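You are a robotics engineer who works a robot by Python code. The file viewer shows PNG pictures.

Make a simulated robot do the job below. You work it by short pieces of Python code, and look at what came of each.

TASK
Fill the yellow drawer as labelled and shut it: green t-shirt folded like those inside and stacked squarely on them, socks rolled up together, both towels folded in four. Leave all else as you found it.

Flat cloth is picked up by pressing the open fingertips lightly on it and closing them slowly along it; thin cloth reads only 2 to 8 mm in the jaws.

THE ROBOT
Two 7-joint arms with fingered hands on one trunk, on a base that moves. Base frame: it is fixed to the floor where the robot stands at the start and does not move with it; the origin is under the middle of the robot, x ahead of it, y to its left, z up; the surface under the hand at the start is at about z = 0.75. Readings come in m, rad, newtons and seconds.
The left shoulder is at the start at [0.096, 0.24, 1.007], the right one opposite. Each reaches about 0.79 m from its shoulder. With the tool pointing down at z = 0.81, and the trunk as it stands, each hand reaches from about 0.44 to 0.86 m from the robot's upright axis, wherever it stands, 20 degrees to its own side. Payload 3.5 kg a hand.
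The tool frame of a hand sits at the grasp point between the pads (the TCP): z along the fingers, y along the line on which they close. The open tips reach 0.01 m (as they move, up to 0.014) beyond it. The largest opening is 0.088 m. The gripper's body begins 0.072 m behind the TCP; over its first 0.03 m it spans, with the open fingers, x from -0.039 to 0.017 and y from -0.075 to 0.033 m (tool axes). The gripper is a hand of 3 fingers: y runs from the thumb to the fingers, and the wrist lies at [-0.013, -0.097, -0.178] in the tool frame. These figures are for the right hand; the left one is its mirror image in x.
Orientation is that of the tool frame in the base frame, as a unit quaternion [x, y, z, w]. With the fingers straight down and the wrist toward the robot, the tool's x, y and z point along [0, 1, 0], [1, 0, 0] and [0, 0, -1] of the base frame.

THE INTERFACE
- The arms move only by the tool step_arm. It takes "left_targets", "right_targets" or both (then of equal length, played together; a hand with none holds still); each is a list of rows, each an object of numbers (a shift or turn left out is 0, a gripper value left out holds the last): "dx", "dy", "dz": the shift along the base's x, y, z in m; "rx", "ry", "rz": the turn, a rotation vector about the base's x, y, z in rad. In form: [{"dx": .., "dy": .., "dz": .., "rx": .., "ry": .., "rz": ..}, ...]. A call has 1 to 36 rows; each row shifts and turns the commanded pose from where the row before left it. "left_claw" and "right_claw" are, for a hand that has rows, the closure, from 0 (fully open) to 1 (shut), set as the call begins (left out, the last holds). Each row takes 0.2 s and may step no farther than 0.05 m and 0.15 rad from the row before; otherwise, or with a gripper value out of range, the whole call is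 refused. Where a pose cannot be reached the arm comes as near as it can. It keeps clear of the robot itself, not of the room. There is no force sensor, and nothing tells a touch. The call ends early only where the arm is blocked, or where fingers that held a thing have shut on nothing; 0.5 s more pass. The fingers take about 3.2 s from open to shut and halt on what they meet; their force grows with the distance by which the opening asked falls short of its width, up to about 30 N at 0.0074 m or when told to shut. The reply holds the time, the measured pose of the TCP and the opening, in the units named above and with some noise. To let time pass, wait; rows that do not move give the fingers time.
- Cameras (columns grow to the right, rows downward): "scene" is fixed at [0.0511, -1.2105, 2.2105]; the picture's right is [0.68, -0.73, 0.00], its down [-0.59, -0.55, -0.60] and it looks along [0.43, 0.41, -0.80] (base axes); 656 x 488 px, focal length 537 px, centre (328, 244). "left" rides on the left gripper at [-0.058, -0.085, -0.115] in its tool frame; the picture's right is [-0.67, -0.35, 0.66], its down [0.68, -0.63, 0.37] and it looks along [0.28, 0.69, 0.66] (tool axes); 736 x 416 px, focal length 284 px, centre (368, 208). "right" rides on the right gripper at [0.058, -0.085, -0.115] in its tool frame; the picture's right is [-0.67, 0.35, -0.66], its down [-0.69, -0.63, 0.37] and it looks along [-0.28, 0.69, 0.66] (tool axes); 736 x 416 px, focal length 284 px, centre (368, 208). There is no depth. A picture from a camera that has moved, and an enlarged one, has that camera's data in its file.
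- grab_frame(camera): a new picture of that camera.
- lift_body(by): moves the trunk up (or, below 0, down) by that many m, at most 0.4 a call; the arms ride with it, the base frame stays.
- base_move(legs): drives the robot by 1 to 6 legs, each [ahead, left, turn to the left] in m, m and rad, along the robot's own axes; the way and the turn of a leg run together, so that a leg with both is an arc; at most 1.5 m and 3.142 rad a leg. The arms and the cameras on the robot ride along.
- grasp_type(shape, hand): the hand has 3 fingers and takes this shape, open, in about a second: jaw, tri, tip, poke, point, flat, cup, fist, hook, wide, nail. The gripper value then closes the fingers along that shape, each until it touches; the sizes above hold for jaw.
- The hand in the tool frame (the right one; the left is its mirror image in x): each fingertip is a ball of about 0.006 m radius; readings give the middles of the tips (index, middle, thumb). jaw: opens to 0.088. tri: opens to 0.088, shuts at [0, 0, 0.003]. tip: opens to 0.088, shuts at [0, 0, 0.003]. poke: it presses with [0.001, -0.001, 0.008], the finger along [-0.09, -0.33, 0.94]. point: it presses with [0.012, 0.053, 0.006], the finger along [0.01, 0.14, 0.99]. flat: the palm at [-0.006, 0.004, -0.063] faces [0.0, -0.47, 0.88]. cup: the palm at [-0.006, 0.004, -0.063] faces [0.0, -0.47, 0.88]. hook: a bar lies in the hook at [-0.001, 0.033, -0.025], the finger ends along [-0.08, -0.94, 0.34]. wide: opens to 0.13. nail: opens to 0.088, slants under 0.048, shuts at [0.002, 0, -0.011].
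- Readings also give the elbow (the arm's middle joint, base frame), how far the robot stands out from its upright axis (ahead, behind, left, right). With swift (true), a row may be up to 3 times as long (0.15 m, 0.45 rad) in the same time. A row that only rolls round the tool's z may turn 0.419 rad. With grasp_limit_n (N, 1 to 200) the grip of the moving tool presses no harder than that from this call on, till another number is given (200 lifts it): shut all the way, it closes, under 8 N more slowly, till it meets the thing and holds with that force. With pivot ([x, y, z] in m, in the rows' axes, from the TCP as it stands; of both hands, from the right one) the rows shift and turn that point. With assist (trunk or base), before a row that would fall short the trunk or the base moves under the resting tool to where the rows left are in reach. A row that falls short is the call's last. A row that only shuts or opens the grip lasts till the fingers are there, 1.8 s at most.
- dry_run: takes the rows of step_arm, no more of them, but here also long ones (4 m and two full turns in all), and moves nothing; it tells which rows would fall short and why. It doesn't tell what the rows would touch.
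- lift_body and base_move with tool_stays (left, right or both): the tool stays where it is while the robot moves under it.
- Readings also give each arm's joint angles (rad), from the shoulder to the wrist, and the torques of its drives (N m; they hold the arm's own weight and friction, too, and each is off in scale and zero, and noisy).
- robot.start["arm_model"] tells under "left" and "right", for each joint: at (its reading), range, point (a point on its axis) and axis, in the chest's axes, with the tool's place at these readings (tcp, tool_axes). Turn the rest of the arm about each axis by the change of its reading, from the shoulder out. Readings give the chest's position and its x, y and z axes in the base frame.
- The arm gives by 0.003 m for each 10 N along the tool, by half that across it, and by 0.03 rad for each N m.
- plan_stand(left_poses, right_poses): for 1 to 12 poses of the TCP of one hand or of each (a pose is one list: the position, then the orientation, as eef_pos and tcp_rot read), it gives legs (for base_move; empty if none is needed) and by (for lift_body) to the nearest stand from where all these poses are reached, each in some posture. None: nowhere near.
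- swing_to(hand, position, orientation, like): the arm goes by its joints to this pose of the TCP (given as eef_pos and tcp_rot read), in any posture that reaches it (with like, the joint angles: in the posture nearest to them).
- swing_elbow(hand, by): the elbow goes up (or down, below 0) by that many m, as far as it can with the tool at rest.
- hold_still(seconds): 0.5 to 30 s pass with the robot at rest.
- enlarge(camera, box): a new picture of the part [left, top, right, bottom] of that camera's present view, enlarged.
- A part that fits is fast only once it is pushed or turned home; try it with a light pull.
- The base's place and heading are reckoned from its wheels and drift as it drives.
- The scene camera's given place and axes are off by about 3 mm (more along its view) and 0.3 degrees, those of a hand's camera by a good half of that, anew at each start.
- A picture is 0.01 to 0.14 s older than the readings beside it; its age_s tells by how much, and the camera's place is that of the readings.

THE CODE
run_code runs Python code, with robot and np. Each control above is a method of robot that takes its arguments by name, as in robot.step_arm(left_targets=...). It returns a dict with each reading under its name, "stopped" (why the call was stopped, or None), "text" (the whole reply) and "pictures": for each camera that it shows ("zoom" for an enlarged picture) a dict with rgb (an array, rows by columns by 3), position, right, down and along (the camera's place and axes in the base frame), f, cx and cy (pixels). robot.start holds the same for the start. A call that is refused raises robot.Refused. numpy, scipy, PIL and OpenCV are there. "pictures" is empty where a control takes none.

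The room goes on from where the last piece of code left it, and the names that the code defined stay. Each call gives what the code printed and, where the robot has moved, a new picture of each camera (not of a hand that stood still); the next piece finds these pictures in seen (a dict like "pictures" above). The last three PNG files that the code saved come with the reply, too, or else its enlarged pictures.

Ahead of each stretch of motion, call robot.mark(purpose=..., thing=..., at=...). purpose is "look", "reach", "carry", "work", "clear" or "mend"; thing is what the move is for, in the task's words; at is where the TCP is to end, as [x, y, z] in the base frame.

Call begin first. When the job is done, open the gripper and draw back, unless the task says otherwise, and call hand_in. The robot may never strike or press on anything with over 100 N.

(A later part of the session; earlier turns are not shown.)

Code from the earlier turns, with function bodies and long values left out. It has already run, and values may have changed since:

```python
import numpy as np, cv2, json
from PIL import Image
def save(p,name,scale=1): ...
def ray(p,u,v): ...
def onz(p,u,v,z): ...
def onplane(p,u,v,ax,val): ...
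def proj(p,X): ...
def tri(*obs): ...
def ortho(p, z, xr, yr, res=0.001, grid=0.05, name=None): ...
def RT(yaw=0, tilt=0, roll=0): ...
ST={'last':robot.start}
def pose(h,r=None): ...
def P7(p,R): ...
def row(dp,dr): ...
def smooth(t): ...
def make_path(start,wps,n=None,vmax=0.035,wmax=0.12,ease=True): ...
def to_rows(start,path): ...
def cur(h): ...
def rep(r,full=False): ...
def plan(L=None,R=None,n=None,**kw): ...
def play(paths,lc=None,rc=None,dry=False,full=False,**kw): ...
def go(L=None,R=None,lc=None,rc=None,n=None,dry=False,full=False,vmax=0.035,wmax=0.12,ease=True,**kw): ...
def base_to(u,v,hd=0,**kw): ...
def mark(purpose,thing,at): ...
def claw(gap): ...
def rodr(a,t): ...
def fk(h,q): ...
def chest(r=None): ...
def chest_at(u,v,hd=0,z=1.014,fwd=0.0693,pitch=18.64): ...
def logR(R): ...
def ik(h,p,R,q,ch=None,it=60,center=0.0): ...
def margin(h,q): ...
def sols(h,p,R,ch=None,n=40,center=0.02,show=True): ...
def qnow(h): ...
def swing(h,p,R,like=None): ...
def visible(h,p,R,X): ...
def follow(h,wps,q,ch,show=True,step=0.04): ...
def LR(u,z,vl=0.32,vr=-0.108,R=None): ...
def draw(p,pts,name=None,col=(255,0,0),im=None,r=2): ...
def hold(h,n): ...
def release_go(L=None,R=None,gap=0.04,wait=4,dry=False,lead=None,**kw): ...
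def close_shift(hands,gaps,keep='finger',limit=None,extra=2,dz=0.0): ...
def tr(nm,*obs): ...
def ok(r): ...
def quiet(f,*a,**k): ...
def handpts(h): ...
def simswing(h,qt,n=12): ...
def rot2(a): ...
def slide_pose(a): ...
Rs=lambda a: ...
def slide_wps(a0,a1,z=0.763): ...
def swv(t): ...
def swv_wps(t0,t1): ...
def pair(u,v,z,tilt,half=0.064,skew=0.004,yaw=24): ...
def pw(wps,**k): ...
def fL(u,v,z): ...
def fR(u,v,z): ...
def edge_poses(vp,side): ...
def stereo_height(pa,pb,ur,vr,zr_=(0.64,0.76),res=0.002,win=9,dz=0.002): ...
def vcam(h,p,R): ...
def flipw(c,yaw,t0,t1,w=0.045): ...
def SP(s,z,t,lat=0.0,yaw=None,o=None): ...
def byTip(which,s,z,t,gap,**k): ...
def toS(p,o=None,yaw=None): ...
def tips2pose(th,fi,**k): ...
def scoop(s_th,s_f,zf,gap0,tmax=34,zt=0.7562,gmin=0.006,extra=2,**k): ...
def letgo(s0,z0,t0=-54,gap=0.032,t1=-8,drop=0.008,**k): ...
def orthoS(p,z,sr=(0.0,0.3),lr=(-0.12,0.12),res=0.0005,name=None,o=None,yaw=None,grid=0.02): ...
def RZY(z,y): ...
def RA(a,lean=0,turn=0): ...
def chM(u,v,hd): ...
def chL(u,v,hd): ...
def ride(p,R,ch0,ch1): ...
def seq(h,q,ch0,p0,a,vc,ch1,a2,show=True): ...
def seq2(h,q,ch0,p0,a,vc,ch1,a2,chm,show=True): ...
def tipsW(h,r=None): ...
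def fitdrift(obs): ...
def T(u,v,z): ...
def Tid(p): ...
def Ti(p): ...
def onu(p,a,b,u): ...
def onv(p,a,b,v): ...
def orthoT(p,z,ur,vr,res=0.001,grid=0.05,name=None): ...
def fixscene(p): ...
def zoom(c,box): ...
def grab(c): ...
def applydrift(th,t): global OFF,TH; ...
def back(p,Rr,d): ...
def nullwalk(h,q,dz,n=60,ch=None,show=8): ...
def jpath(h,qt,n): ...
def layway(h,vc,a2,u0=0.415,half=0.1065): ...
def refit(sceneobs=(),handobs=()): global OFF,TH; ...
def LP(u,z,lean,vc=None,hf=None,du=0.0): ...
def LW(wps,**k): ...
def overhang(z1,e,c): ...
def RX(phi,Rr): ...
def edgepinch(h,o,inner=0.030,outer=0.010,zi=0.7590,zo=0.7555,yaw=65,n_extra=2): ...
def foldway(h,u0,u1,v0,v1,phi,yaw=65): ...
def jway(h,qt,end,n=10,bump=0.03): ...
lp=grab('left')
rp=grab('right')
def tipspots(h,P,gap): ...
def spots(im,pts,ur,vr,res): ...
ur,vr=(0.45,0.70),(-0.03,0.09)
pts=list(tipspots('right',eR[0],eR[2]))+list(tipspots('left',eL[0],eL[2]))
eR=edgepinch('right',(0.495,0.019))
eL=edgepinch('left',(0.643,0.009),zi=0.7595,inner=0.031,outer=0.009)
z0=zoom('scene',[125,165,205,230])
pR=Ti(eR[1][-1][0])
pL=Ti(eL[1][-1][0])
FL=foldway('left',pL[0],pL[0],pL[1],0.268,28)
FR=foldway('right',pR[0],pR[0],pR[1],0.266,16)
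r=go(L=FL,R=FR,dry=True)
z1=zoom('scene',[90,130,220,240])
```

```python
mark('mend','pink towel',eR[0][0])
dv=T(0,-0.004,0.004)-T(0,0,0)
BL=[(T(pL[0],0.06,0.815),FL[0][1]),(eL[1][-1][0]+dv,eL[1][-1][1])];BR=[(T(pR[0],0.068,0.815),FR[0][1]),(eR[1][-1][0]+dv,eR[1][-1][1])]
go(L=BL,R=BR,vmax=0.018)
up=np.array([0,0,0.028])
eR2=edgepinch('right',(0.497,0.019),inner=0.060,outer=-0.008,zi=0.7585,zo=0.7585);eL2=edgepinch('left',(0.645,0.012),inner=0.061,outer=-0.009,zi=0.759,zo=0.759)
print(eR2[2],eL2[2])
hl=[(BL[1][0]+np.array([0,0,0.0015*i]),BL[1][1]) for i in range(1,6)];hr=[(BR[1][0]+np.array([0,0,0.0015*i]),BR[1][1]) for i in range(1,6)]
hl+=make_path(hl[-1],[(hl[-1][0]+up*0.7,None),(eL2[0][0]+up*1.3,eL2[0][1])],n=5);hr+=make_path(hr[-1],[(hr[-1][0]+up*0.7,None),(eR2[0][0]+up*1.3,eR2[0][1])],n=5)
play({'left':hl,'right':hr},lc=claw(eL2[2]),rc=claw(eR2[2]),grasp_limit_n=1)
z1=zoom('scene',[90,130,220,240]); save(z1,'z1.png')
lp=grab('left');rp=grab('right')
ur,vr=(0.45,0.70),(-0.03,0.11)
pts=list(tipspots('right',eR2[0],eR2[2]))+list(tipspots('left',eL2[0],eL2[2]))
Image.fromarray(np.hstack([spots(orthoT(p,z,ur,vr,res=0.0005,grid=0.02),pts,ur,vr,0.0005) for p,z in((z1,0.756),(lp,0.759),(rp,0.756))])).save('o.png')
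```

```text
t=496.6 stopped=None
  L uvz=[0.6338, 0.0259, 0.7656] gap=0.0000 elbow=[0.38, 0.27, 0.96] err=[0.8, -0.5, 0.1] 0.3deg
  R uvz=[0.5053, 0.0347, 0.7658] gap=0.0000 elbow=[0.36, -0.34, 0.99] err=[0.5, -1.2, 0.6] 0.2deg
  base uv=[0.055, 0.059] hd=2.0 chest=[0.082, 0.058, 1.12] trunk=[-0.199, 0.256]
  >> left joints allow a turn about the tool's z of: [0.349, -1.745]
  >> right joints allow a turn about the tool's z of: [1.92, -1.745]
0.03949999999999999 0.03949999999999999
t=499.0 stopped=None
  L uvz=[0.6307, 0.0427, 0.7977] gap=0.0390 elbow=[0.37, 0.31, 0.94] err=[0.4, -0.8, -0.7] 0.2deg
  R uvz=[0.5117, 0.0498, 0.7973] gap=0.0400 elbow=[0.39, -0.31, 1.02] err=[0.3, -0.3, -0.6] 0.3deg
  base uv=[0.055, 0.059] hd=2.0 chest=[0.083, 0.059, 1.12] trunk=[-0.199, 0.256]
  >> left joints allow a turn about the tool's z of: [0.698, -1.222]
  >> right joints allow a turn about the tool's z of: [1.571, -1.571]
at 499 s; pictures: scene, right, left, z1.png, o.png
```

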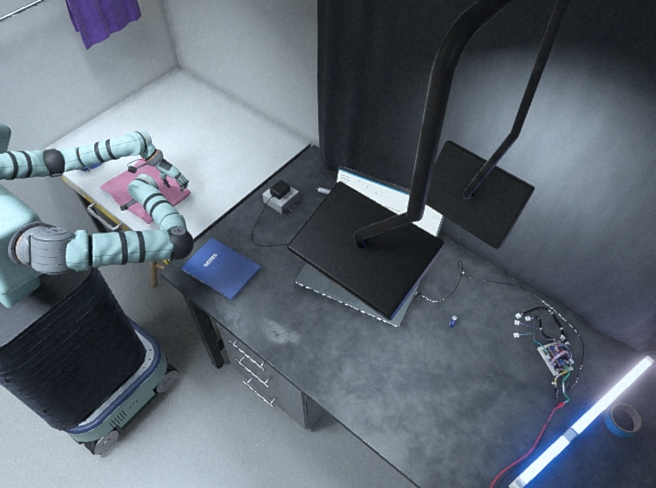

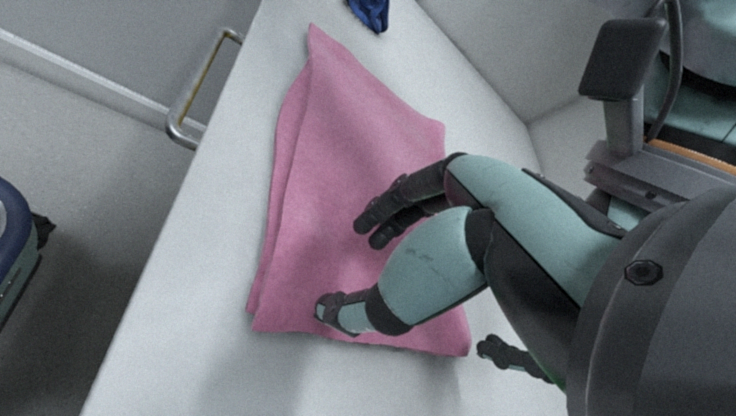

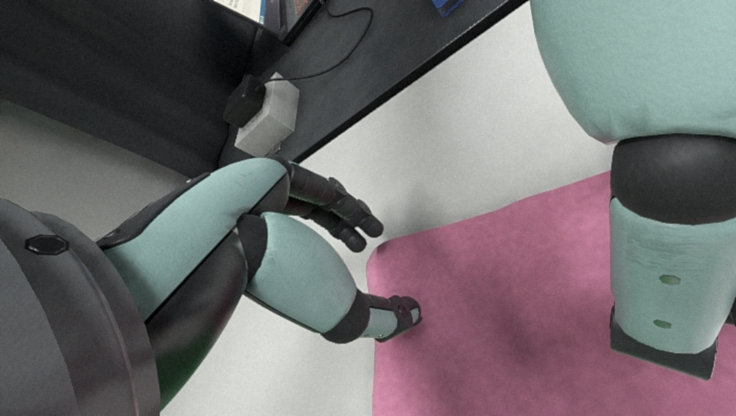

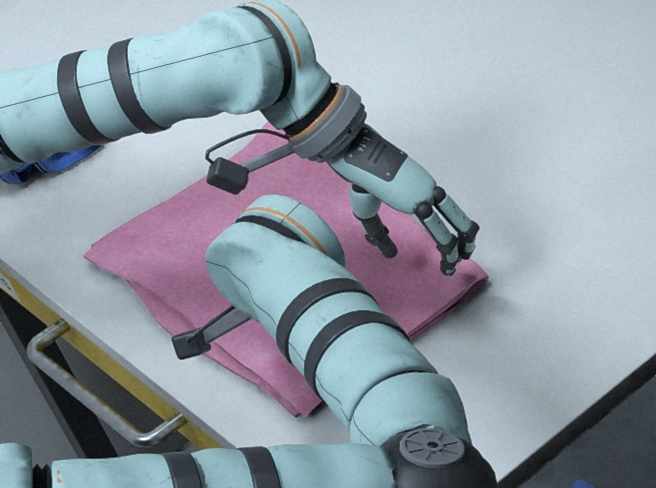

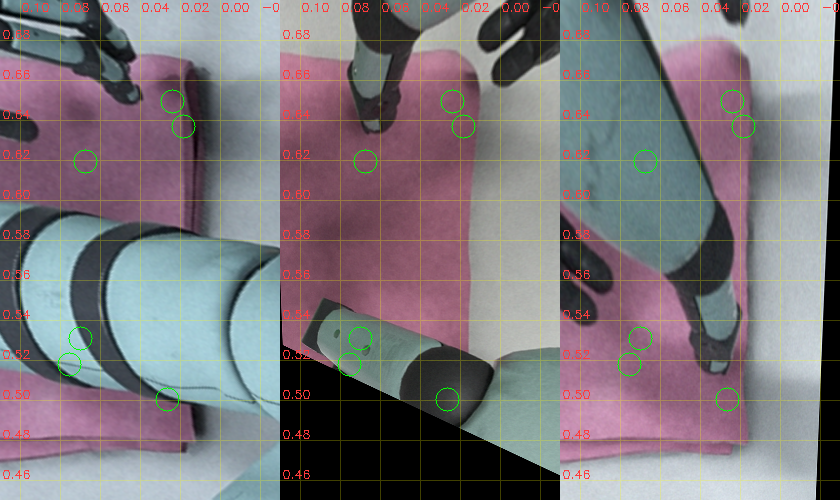

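```python
YW=80
eR2=edgepinch('right',(0.495,0.023),inner=0.058,outer=-0.008,zi=0.7575,zo=0.7575,yaw=YW)
eL2=edgepinch('left',(0.645,0.014),inner=0.058,outer=-0.008,zi=0.758,zo=0.758,yaw=YW)
pR=Ti(eR2[1][-1][0]);pL=Ti(eL2[1][-1][0]);print(pR,pL,eR2[2])
def foldway(h,u0,u1,v0,v1,phi,yaw=65,zend=0.785):
    Rr=RT(yaw if h=='right' else -yaw,0);w=v1-v0;H=w/2
    pts=[(0.07,0.765+0.38*H,0.15),(0.28,0.765+0.8*H,0.4),(0.5,0.765+0.98*H,0.6),(0.68,zend+0.32*w,0.8),(1.0,zend,1.0)]
    return [(T(u0+(u1-u0)*f,v0+w*f,z),RX(phi*g,Rr)) for f,z,g in pts]
FR=foldway('right',pR[0],pR[0],pR[1],0.243,26,YW);FL=foldway('left',pL[0],pL[0],pL[1],0.245,30,YW)
r=go(L=[(eL2[0][0]+up*0.6,eL2[0][1]),eL2[0],eL2[1][-1]]+FL,R=[(eR2[0][0]+up*0.6,eR2[0][1]),eR2[0],eR2[1][-1]]+FR,dry=True)
if ok(r):
    go(L=[(eL2[0][0]+up*0.6,eL2[0][1]),eL2[0]],R=[(eR2[0][0]+up*0.6,eR2[0][1]),eR2[0]],lc=claw(eL2[2]),rc=claw(eR2[2]),vmax=0.012)
    play({'left':eL2[1],'right':eR2[1]},lc=1,rc=1,grasp_limit_n=14)
    print(ST['last']['left_fingertips'],ST['last']['right_fingertips'])
    z0=zoom('scene',[115,160,205,230]); save(z0,'z0.png')
    mark('work','pink towel',FR[-1][0])
    go(L=FL[:1],R=FR[:1],vmax=0.014,full=True)
    z1=zoom('scene',[115,150,205,230]); save(z1,'z1.png')
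```

```text
[0.50394288 0.0737176  0.7605    ] [0.63614394 0.0642252  0.761     ] 0.037500000000000006
dry 12 rows: every row is in reach
left fingertips at the last pose, as now bent (base frame): [[0.621, 0.249, 0.794], [0.635, 0.251, 0.794], [0.615, 0.294, 0.769]]
right fingertips at the last pose, as now bent (base frame): [[0.487, 0.286, 0.77], [0.501, 0.284, 0.771], [0.486, 0.238, 0.794]]
t=500.5 stopped=None
  L uvz=[0.6395, 0.0452, 0.7645] gap=0.0377 elbow=[0.38, 0.28, 0.96] err=[0.2, -1.1, 3.5] 0.4deg
  R uvz=[0.501, 0.0558, 0.7641] gap=0.0380 elbow=[0.39, -0.3, 1.01] err=[0.2, 0.0, 3.6] 0.3deg
  base uv=[0.055, 0.059] hd=2.0 chest=[0.08, 0.058, 1.121] trunk=[-0.199, 0.256]
  >> left joints allow a turn about the tool's z of: [0.175, -1.396]
  >> right joints allow a turn about the tool's z of: [2.269, -1.571]
t=502.8 stopped=None
  L uvz=[0.6372, 0.0618, 0.7653] gap=0.0000 elbow=[0.38, 0.3, 0.95] err=[1.1, -2.4, 4.3] 0.4deg
  R uvz=[0.5043, 0.0735, 0.7643] gap=0.0003 elbow=[0.4, -0.29, 1.0] err=[0.3, -0.2, 3.8] 0.3deg
  base uv=[0.055, 0.059] hd=2.0 chest=[0.08, 0.058, 1.12] trunk=[-0.199, 0.256]
  >> left joints allow a turn about the tool's z of: [0.349, -1.047]
  >> right joints allow a turn about the tool's z of: [2.269, -1.571]
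[[-0.0082, 0.006, 0.0037], [0.0091, 0.0077, 0.0037], [0.0003, -0.0113, 0.0034]] [[0.0053, 0.0011, 0.003], [-0.0092, 0.0018, 0.0027], [-0.0017, -0.0148, 0.0029]]
t=504.7 stopped=None
  L uvz=[0.6369, 0.0765, 0.7989] gap=0.0000 elbow=[0.38, 0.32, 0.95] err=[0.8, -0.4, -0.4] 0.4deg
    q=[1.066, 0.278, -0.515, 1.068, 1.644, -1.485, -0.461] tau=[14.55, 2.21, 3.55, 4.79, 0.24, 0.32, 0.01]
  R uvz=[0.5045, 0.0851, 0.7963] gap=0.0000 elbow=[0.42, -0.27, 1.03] err=[0.6, -0.5, -0.9] 0.2deg
    q=[1.274, 0.689, -1.3, 1.777, 1.491, -1.005, 0.258] tau=[12.52, 2.83, 6.07, 2.34, 0.05, 0.31, -0.01]
  base uv=[0.055, 0.059] hd=2.0 chest=[0.083, 0.059, 1.12] trunk=[-0.199, 0.256]
  >> left joints allow a turn about the tool's z of: [0.524, -1.047]
  >> right joints allow a turn about the tool's z of: [1.745, -1.571]
at 505 s; pictures: scene, right, left, z0.png, z1.png
```

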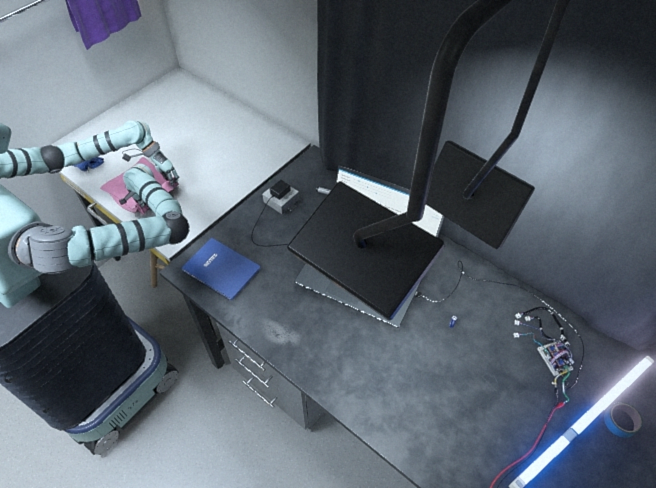

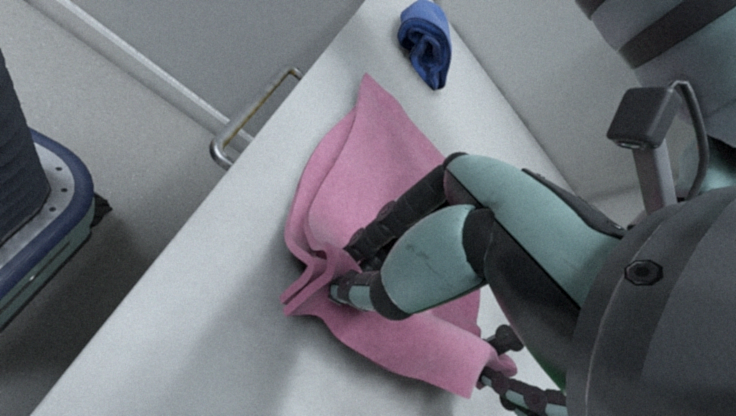

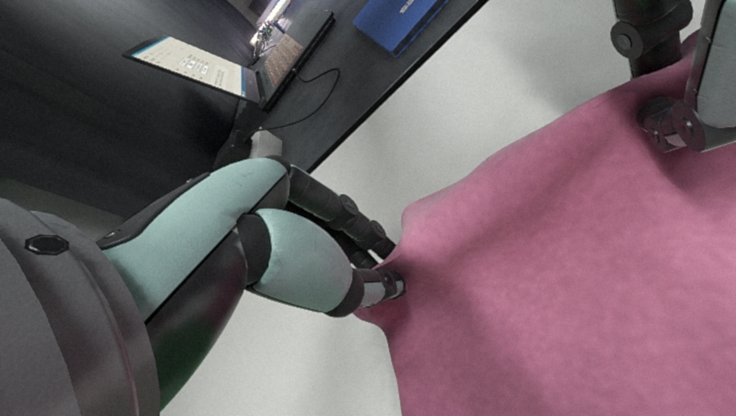

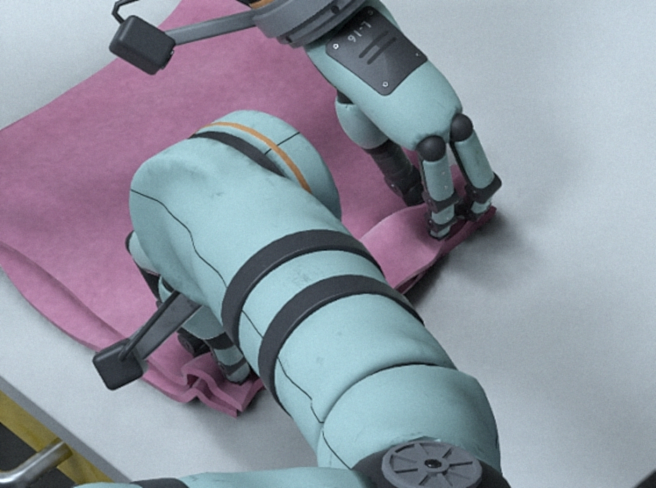

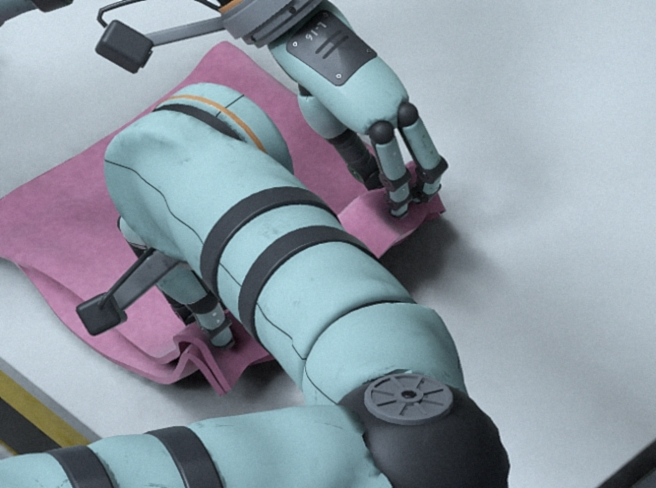

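```python
FR=foldway('right',pR[0],pR[0],pR[1],0.230,30,YW,zend=0.783);FL=foldway('left',pL[0],pL[0],pL[1],0.230,32,YW,zend=0.783)
print([np.round(Ti(p),3).tolist() for p,_ in FR])
r=go(L=FL[1:],R=FR[1:],dry=True)
if ok(r): go(L=FL[1:],R=FR[1:],vmax=0.018,full=True)
z1=zoom('scene',[80,130,200,230]); save(z1,'z1.png')
```

```text
[[0.504, 0.085, 0.795], [0.504, 0.117, 0.828], [0.504, 0.152, 0.842], [0.504, 0.18, 0.833], [0.504, 0.23, 0.783]]
dry 7 rows: every row is in reach
left fingertips at the last pose, as now bent (base frame): [[0.618, 0.25, 0.783], [0.632, 0.252, 0.782], [0.621, 0.266, 0.774]]
right fingertips at the last pose, as now bent (base frame): [[0.486, 0.249, 0.78], [0.5, 0.249, 0.78], [0.49, 0.236, 0.788]]
t=509.1 stopped=None
  L uvz=[0.6374, 0.2296, 0.7823] gap=0.0000 elbow=[0.35, 0.39, 0.94] err=[1.3, -0.4, -0.7] 0.3deg
    q=[0.913, 0.433, -0.14, 0.759, 2.229, -1.742, -0.981] tau=[13.18, 4.88, 2.46, 4.51, 0.26, 0.31, -0.06]
  R uvz=[0.5047, 0.2302, 0.7822] gap=0.0000 elbow=[0.41, -0.03, 1.07] err=[0.7, 0.2, -0.8] 0.3deg
    q=[1.648, -0.065, -1.522, 0.906, 1.829, -1.37, 0.342] tau=[13.88, 2.3, 4.54, 0.76, 0.02, -0.06, 0.0]
  base uv=[0.055, 0.059] hd=2.0 chest=[0.082, 0.06, 1.12] trunk=[-0.199, 0.256]
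  >> left joints allow a turn about the tool's z of: [0.175, -1.571]
  >> right joints allow a turn about the tool's z of: [0.524, -0.349]
at 509 s; pictures: scene, right, left, z1.png
```

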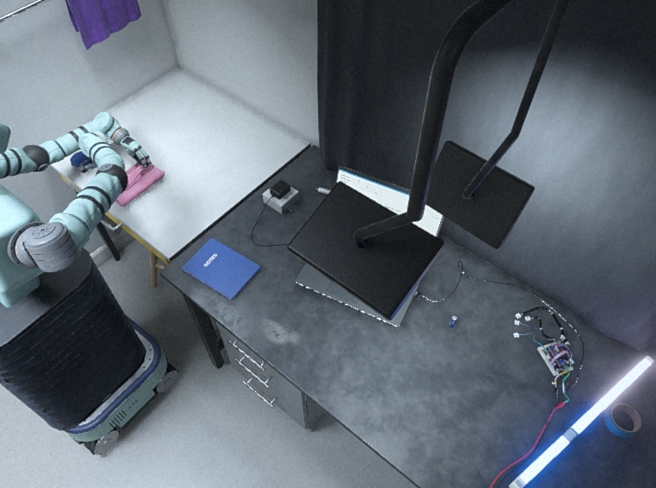

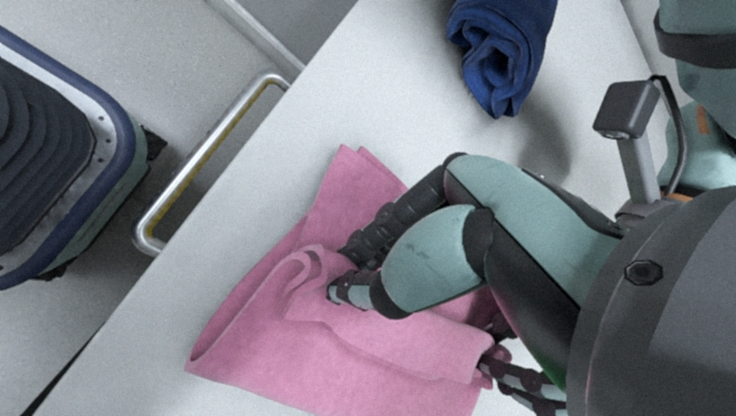

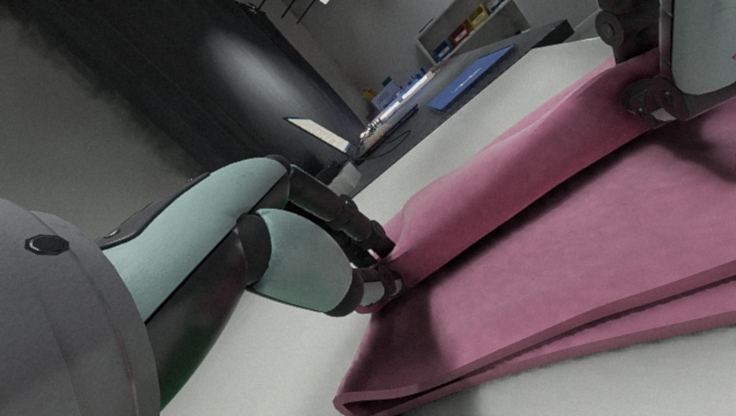

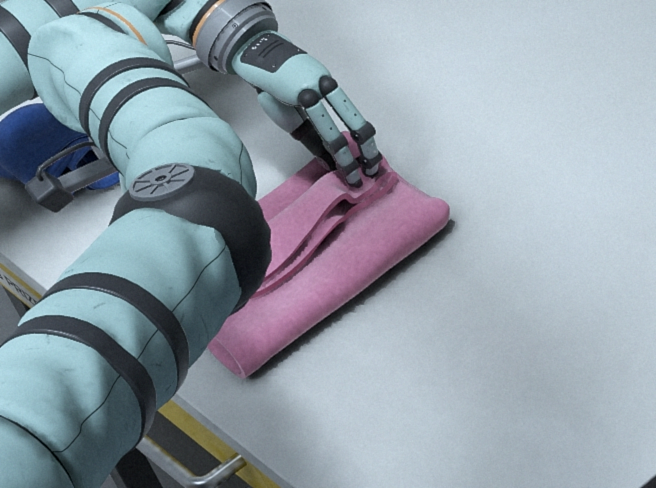

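```python
print('fold',np.round(Ti(onz(z1,247,376,0.755)),3),np.round(Ti(onz(z1,449,220,0.758)),3))
def relway(h,u,v,z,phi0,gap=0.04,yaw=80,n=7,dv=0.026,dz=-0.002,phi1=4):
    Rr=RT(yaw if h=='right' else -yaw,0)
    return [(T(u,v+dv*f,z+dz*f+0.003*np.sin(np.pi*f)),RX(phi0+(phi1-phi0)*f,Rr)) for f in np.arange(1,n+1)/n]
hl=relway('left',pL[0],0.23,0.783,32);hr=relway('right',pR[0],0.23,0.783,30)
r=play({'left':hl,'right':hr},dry=True)
if ok(r):
    play({'left':hl,'right':hr},lc=claw(0.04),rc=claw(0.04),grasp_limit_n=1,full=True)
z1=zoom('scene',[100,140,180,215]); save(z1,'z1.png')
```

```text
fold [0.468 0.146 0.755] [0.663 0.153 0.758]
dry 7 rows: every row is in reach
left fingertips at the last pose, as now bent (base frame): [[0.616, 0.275, 0.777], [0.631, 0.278, 0.776], [0.619, 0.293, 0.777]]
right fingertips at the last pose, as now bent (base frame): [[0.483, 0.276, 0.779], [0.496, 0.275, 0.778], [0.487, 0.26, 0.778]]
t=511.0 stopped=None
  L uvz=[0.6372, 0.2554, 0.781] gap=0.0403 elbow=[0.35, 0.41, 0.95] err=[1.1, -0.6, 0.0] 0.0deg
    q=[0.922, 0.546, -0.354, 1.077, 1.874, -1.665, -0.677] tau=[13.63, 5.72, 3.45, 3.84, 0.07, 0.0, -0.01]
  R uvz=[0.5043, 0.2559, 0.7806] gap=0.0393 elbow=[0.43, -0.1, 1.03] err=[0.3, -0.1, -0.4] 0.3deg
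    q=[1.478, 0.148, -1.424, 1.215, 1.524, -0.916, 0.278] tau=[13.57, 1.7, 5.79, 2.06, -0.07, 0.23, 0.0]
  base uv=[0.055, 0.059] hd=2.0 chest=[0.082, 0.06, 1.12] trunk=[-0.199, 0.256]
  >> left joints allow a turn about the tool's z of: [0.524, -1.222]
  >> right joints allow a turn about the tool's z of: [1.571, -0.698]
at 511 s; pictures: scene, right, left, z1.png
```

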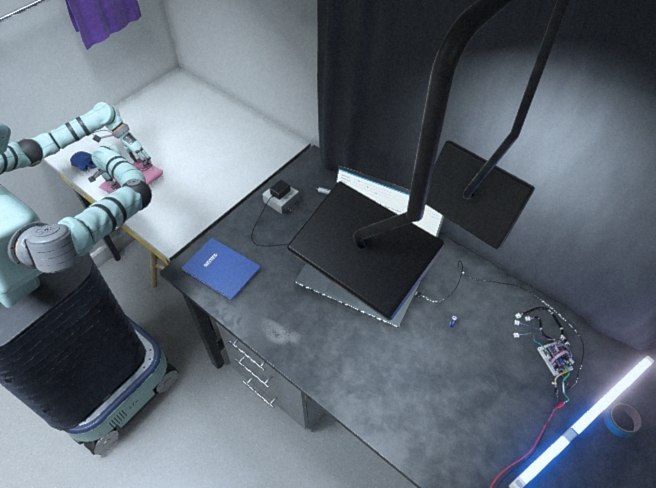

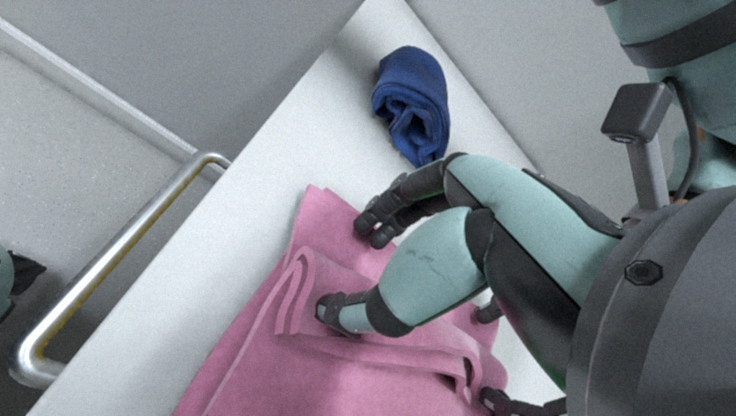

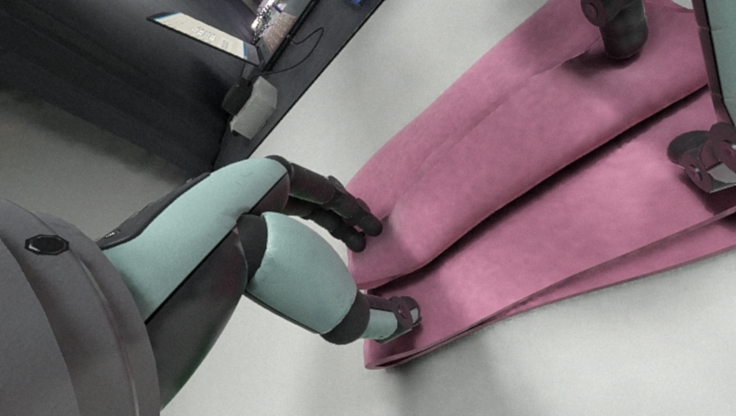

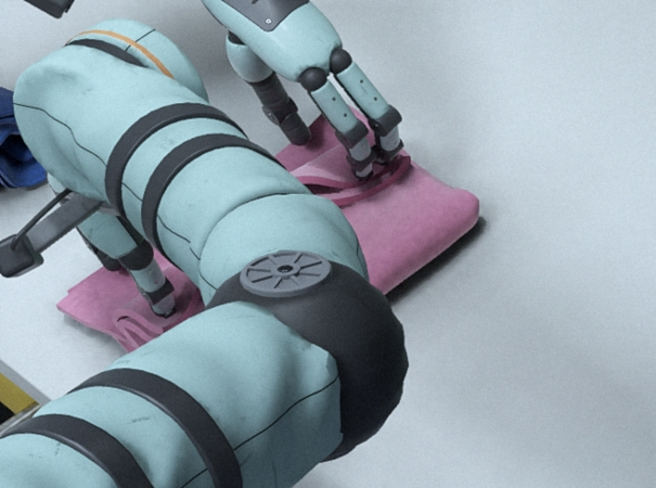

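```python
def rake(h,u,v0,z0,dv,dz,phi,yaw=80):
    Rr=RT(yaw if h=='right' else -yaw,0)
    return [(T(u,v0+0.003,z0),RX(phi*0.5,Rr)),(T(u,v0+dv,z0+dz),RX(phi,Rr))]
WL=rake('left',pL[0],0.256,0.7775,0.066,-0.004,-2);WR=rake('right',pR[0],0.256,0.7775,0.066,-0.004,-4)
r=go(L=WL,R=WR,dry=True)
if ok(r): go(L=WL,R=WR,vmax=0.009,full=True)
z1=zoom('scene',[80,130,180,215]); save(z1,'z1.png')
```

```text
dry 4 rows: every row is in reach
left fingertips at the last pose, as now bent (base frame): [[0.618, 0.323, 0.769], [0.632, 0.327, 0.769], [0.61, 0.376, 0.772]]
right fingertips at the last pose, as now bent (base frame): [[0.482, 0.369, 0.772], [0.496, 0.367, 0.772], [0.481, 0.316, 0.768]]
t=513.5 stopped=None
  L uvz=[0.6368, 0.3202, 0.776] gap=0.0398 elbow=[0.34, 0.43, 0.96] err=[0.7, -1.8, 2.5] 0.6deg
    q=[0.923, 0.627, -0.346, 1.016, 1.885, -1.726, -0.745] tau=[9.17, 6.79, 2.13, 2.33, -0.98, -0.63, -0.01]
  R uvz=[0.5041, 0.3207, 0.7759] gap=0.0403 elbow=[0.4, -0.05, 1.02] err=[0.1, -1.3, 2.4] 0.7deg
    q=[1.47, -0.044, -1.396, 0.927, 1.59, -0.745, 0.058] tau=[11.11, 0.38, 3.05, 2.15, 0.02, 0.21, -0.02]
  base uv=[0.055, 0.059] hd=2.0 chest=[0.081, 0.059, 1.12] trunk=[-0.199, 0.256]
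  >> left joints allow a turn about the tool's z of: [0.524, -1.571]
  >> right joints allow a turn about the tool's z of: [0.0, -0.349]
at 514 s; pictures: scene, right, left, z1.png
```

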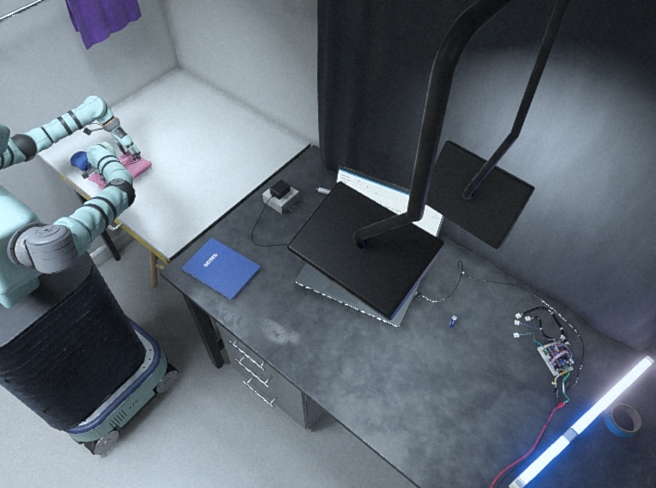

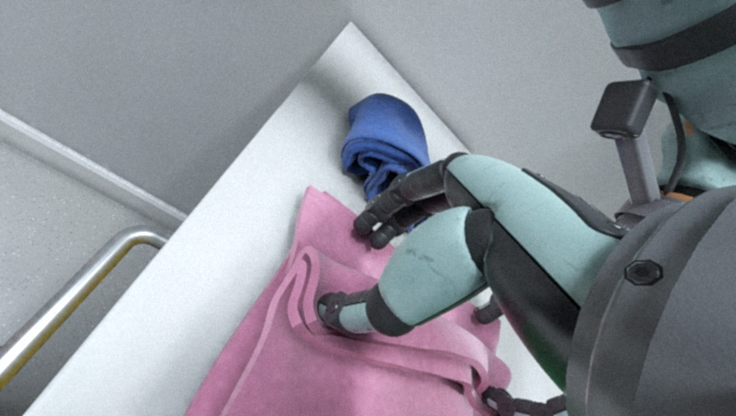

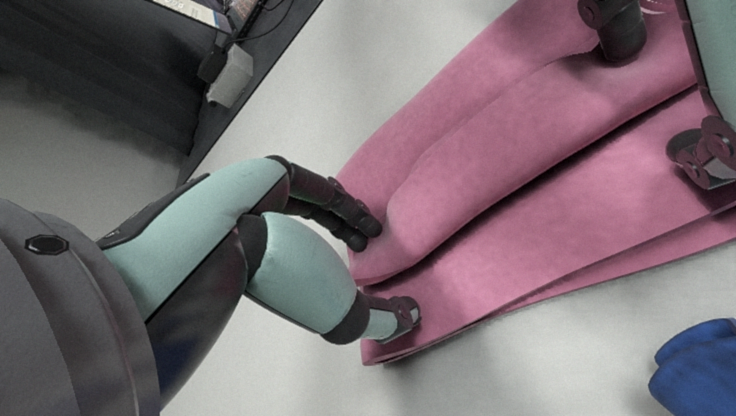

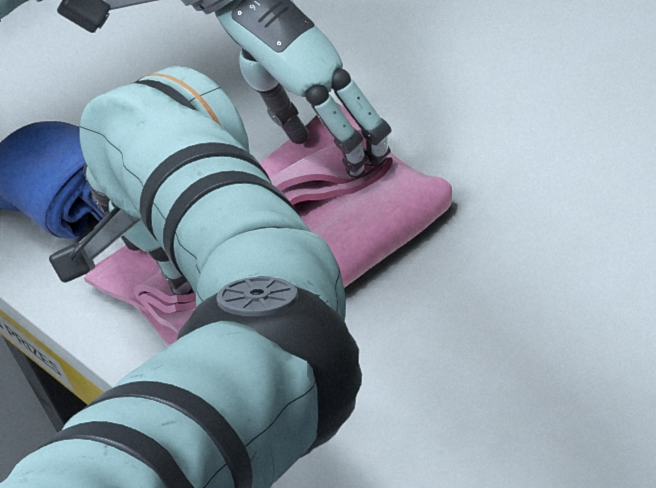

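```python
mark('mend','pink towel',T(0.59,0.385,0.778))
RL80=RT(-85,0)
WL=[(T(0.636,0.318,0.795),RT(-82,0)),(T(0.605,0.295,0.797),RL80),(T(0.595,0.29,0.79),RL80)]
WR=[(T(0.504,0.315,0.795),RT(78,0)),(T(0.503,0.255,0.798),RT(35,0)),(T(0.503,0.245,0.7725),RT(20,0))]
r=go(L=WL,R=WR,dry=True)
if ok(r): go(L=WL,R=WR,rc=claw(0.022),vmax=0.016,full=True)
z1=zoom('scene',[80,130,180,215]); save(z1,'z1.png')
lp=grab('left');rp=grab('right')
ur,vr=(0.45,0.70),(0.19,0.39)
Image.fromarray(np.hstack([orthoT(p,z,ur,vr,res=0.0005,grid=0.02) for p,z in((z1,0.772),(lp,0.772),(rp,0.772))])).save('o.png')
```

```text
dry 11 rows: every row is in reach
left fingertips at the last pose, as now bent (base frame): [[0.576, 0.289, 0.786], [0.59, 0.291, 0.786], [0.573, 0.342, 0.787]]
right fingertips at the last pose, as now bent (base frame): [[0.509, 0.28, 0.769], [0.515, 0.267, 0.769], [0.464, 0.255, 0.77]]
t=516.3 stopped=None
  L uvz=[0.5957, 0.2898, 0.7897] gap=0.0398 elbow=[0.32, 0.45, 0.94] err=[0.7, -0.2, -0.3] 0.3deg
    q=[0.822, 0.67, -0.367, 1.297, 1.957, -1.772, -0.609] tau=[12.76, 5.87, 4.27, 3.69, 0.36, 0.15, 0.0]
  R uvz=[0.5034, 0.2454, 0.7734] gap=0.0226 elbow=[0.42, -0.07, 1.04] err=[0.4, 0.4, 0.9] 0.1deg
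    q=[1.546, 0.072, -1.588, 1.384, 1.073, -1.421, 2.0] tau=[12.32, 1.86, 4.94, 1.53, -0.16, -0.19, 0.0]
  base uv=[0.055, 0.059] hd=2.0 chest=[0.082, 0.061, 1.12] trunk=[-0.199, 0.256]
  >> left joints allow a turn about the tool's z of: [3.316, -1.92]
  >> right joints allow a turn about the tool's z of: [0.698, -0.873]
at 516 s; pictures: scene, right, left, z1.png, o.png
```

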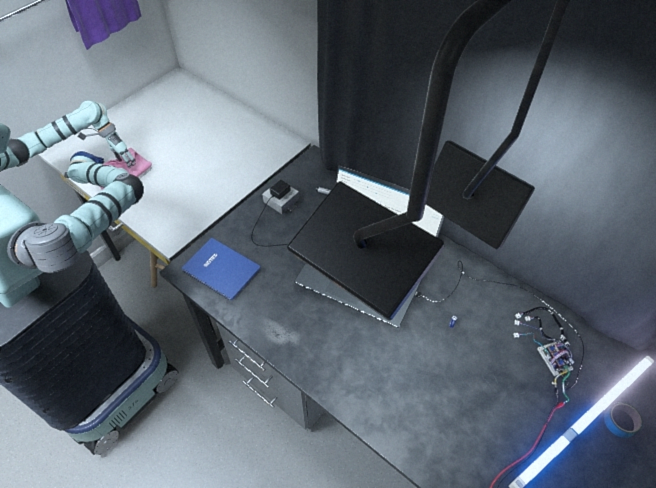

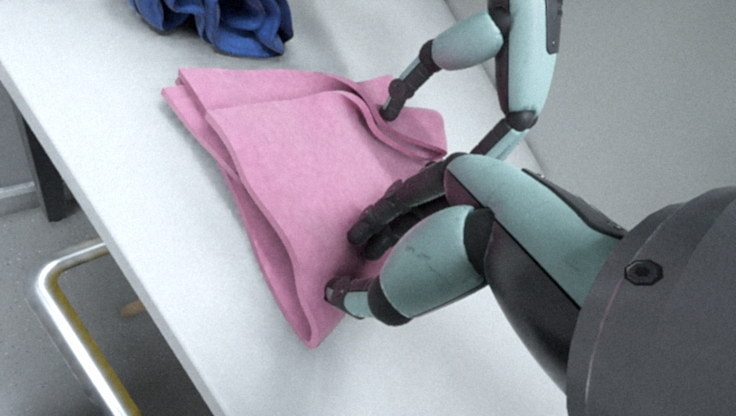

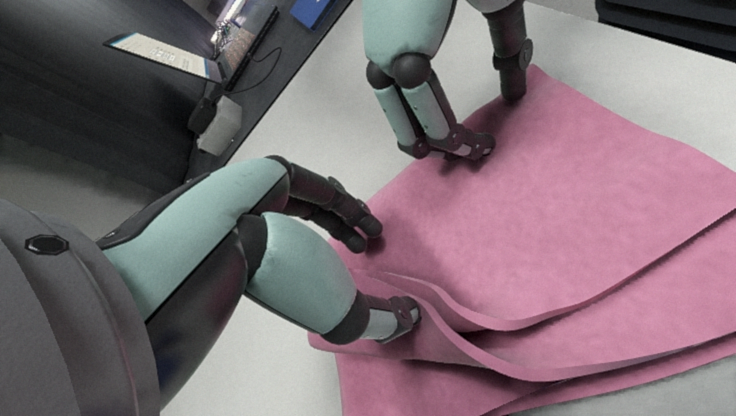

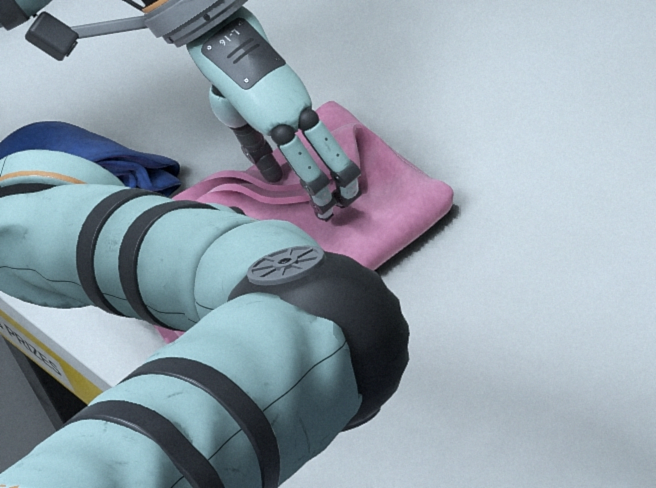

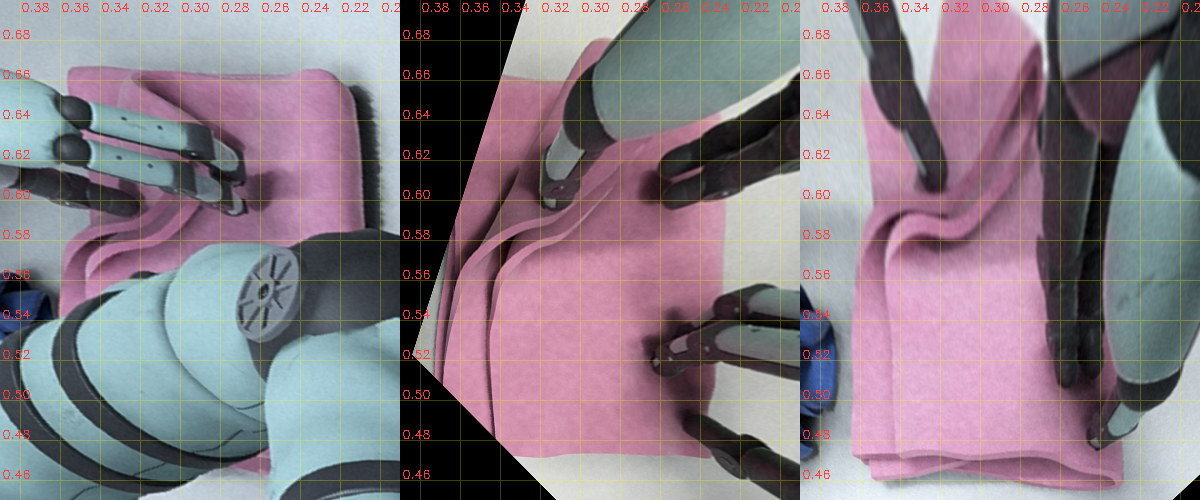

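```python
K=dict(o=np.array([0.636,0.0]),yaw=-90)
def FT(v,z,t=-24): return byTip('finger',-v,z,t,0.04,**K)
WL=[FT(0.258,0.79,-14),FT(0.257,0.7765),FT(0.30,0.7775),FT(0.335,0.778),FT(0.372,0.776),FT(0.385,0.795,-15)]
r=go(L=WL,dry=True)
if ok(r):
    go(L=WL[:2],vmax=0.012)
    z0=zoom('scene',[95,135,165,195]); save(z0,'z0.png')
    go(L=WL[2:],vmax=0.012,full=True)
z1=zoom('scene',[80,130,180,215]); save(z1,'z1.png')
z2=zoom('right',[130,30,520,380]); save(z2,'z2.png')
```

```text
dry 10 rows: every row is in reach
left fingertips at the last pose, as now bent (base frame): [[0.607, 0.412, 0.794], [0.622, 0.413, 0.794], [0.609, 0.464, 0.809]]
t=518.0 stopped=None
  L uvz=[0.6365, 0.2788, 0.7893] gap=0.0398 elbow=[0.38, 0.4, 0.98] err=[0.5, -0.7, -0.5] 0.3deg
  R uvz=[0.5033, 0.2445, 0.7733] gap=0.0221 elbow=[0.42, -0.07, 1.04] err=[0.3, -0.5, 0.8] 0.1deg
  base uv=[0.055, 0.059] hd=2.0 chest=[0.082, 0.06, 1.12] trunk=[-0.199, 0.256]
  >> left joints allow a turn about the tool's z of: [0.524, -1.571]
t=521.3 stopped=None
  L uvz=[0.637, 0.4088, 0.8033] gap=0.0398 elbow=[0.36, 0.45, 1.0] err=[1.0, -0.5, -1.3] 0.3deg
    q=[1.049, 0.738, -0.435, 0.89, 1.932, -1.96, -0.841] tau=[14.8, 6.49, 3.74, 3.27, 0.13, 0.0, 0.04]
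  R uvz=[0.5032, 0.2445, 0.7732] gap=0.0247 elbow=[0.42, -0.07, 1.04] err=[0.2, -0.5, 0.7] 0.1deg
    q=[1.546, 0.075, -1.59, 1.389, 1.072, -1.421, 2.002] tau=[11.81, 2.23, 5.08, 1.35, -0.19, -0.13, -0.06]
  base uv=[0.055, 0.059] hd=2.0 chest=[0.082, 0.061, 1.12] trunk=[-0.199, 0.256]
  >> left joints allow a turn about the tool's z of: [0.349, -2.793]
at 521 s; pictures: scene, left, z0.png, z1.png, z2.png
```

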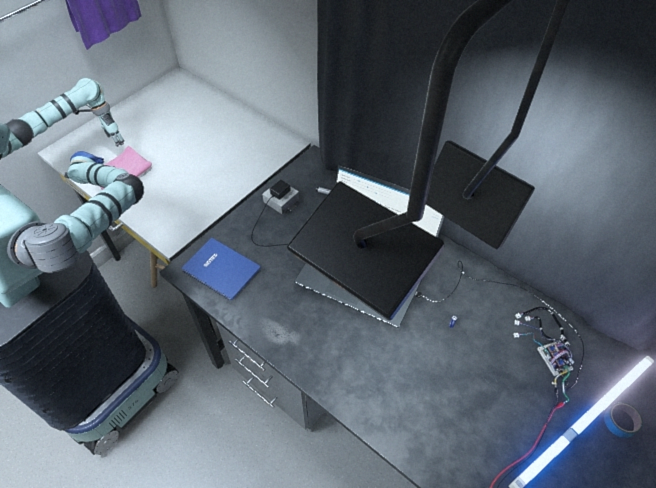

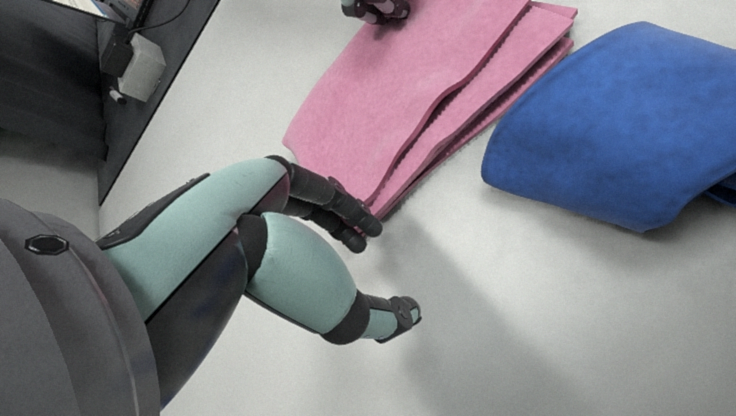

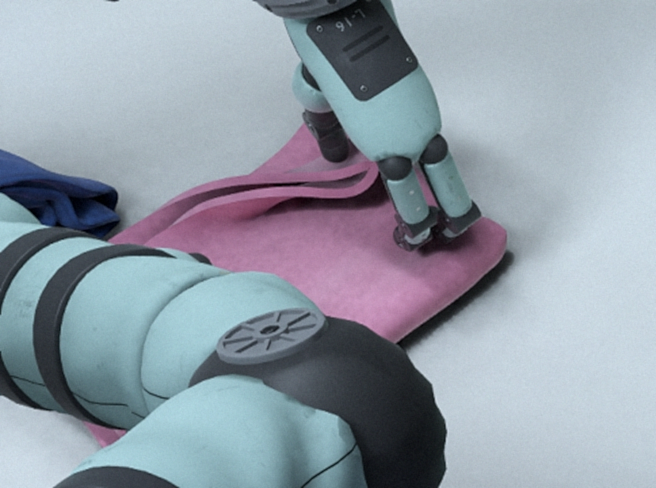

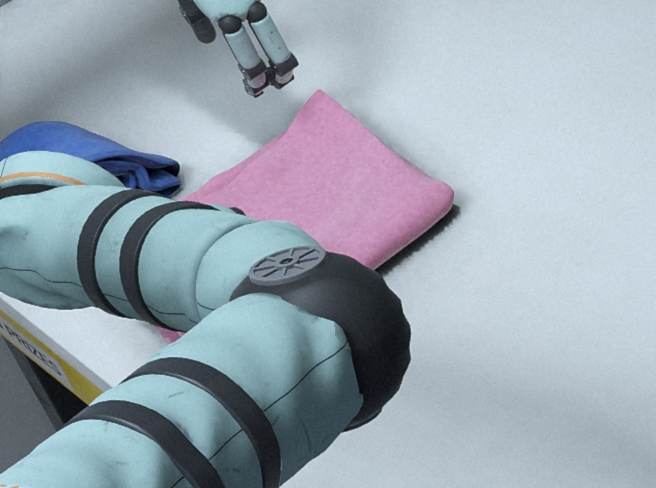

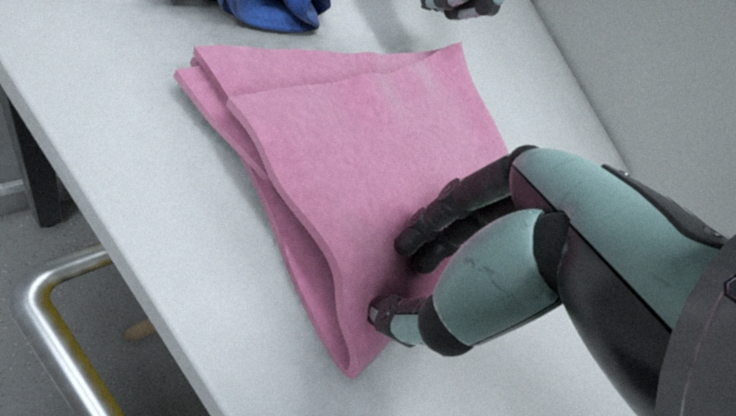

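```python
rp=grab('right')
print([np.round(Ti(onz(rp,*a,z)),3) for a,z in(((163,91),0.755),((181,69),0.76),((207,112),0.768),((314,347),0.758))])
mark('carry','pink towel',T(0.442,0.249,0.772))
go(R=[(T(0.503,0.245,0.7705),RT(20,0))],L=[(T(0.64,0.41,0.84),RT(-85,-5))],n=2)
go(R=[(T(0.441,0.249,0.7705),RT(20,0))],vmax=0.014)
z0=zoom('right',[130,30,520,380]); save(z0,'z0.png')
mark('clear','pink towel',T(0.47,0.2,0.86))
go(R=[(T(0.441,0.249,0.80),RT(20,0)),(T(0.47,0.19,0.86),RT(35,10))],vmax=0.025,full=True)
z1=zoom('scene',[50,130,170,230]); save(z1,'z1.png')
rp=grab('right')
ur,vr=(0.38,0.68),(0.17,0.52)
Image.fromarray(np.hstack([orthoT(p,z,ur,vr,res=0.0007,grid=0.02) for p,z in((z1,0.76),(rp,0.76))])).save('o.png')
```

```text
[array([0.469, 0.364, 0.755]), array([0.48 , 0.372, 0.76 ]), array([0.475, 0.343, 0.768]), array([0.465, 0.223, 0.758])]
t=522.2 stopped=None
  L uvz=[0.6412, 0.4097, 0.8391] gap=0.0398 elbow=[0.36, 0.46, 1.01] err=[1.2, -0.3, -0.9] 0.1deg
  R uvz=[0.5035, 0.2449, 0.7715] gap=0.0247 elbow=[0.42, -0.07, 1.04] err=[0.5, -0.1, 1.0] 0.4deg
  base uv=[0.055, 0.059] hd=2.0 chest=[0.082, 0.061, 1.12] trunk=[-0.199, 0.256]
  >> left joints allow a turn about the tool's z of: [0.349, -3.142]
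  >> right joints allow a turn about the tool's z of: [0.698, -0.873]
t=523.8 stopped=None
  L uvz=[0.6412, 0.4098, 0.8387] gap=0.0398 elbow=[0.36, 0.46, 1.01] err=[1.2, -0.2, -1.3] 0.2deg
  R uvz=[0.4419, 0.2487, 0.7713] gap=0.0247 elbow=[0.42, -0.06, 1.04] err=[0.9, -0.3, 0.8] 0.2deg
  base uv=[0.055, 0.059] hd=2.0 chest=[0.082, 0.061, 1.121] trunk=[-0.199, 0.256]
  >> right joints allow a turn about the tool's z of: [0.698, -1.047]
t=525.5 stopped=None
  L uvz=[0.6412, 0.4102, 0.8386] gap=0.0398 elbow=[0.36, 0.46, 1.01] err=[1.2, 0.2, -1.4] 0.2deg
    q=[1.061, 0.777, -0.354, 0.855, 2.087, -1.997, -0.798] tau=[14.7, 7.28, 3.61, 3.82, 0.22, 0.18, 0.06]
  R uvz=[0.4704, 0.1894, 0.8602] gap=0.0242 elbow=[0.45, -0.16, 1.1] err=[0.4, -0.6, 0.2] 0.4deg
    q=[1.62, 0.405, -1.566, 1.97, 0.939, -1.487, 2.032] tau=[12.66, 2.16, 6.1, 1.59, -0.33, -0.19, 0.02]
  base uv=[0.055, 0.059] hd=2.0 chest=[0.082, 0.061, 1.121] trunk=[-0.199, 0.256]
  >> right joints allow a turn about the tool's z of: [0.698, -1.047]
at 526 s; pictures: scene, right, left, z0.png, z1.png, o.png
```

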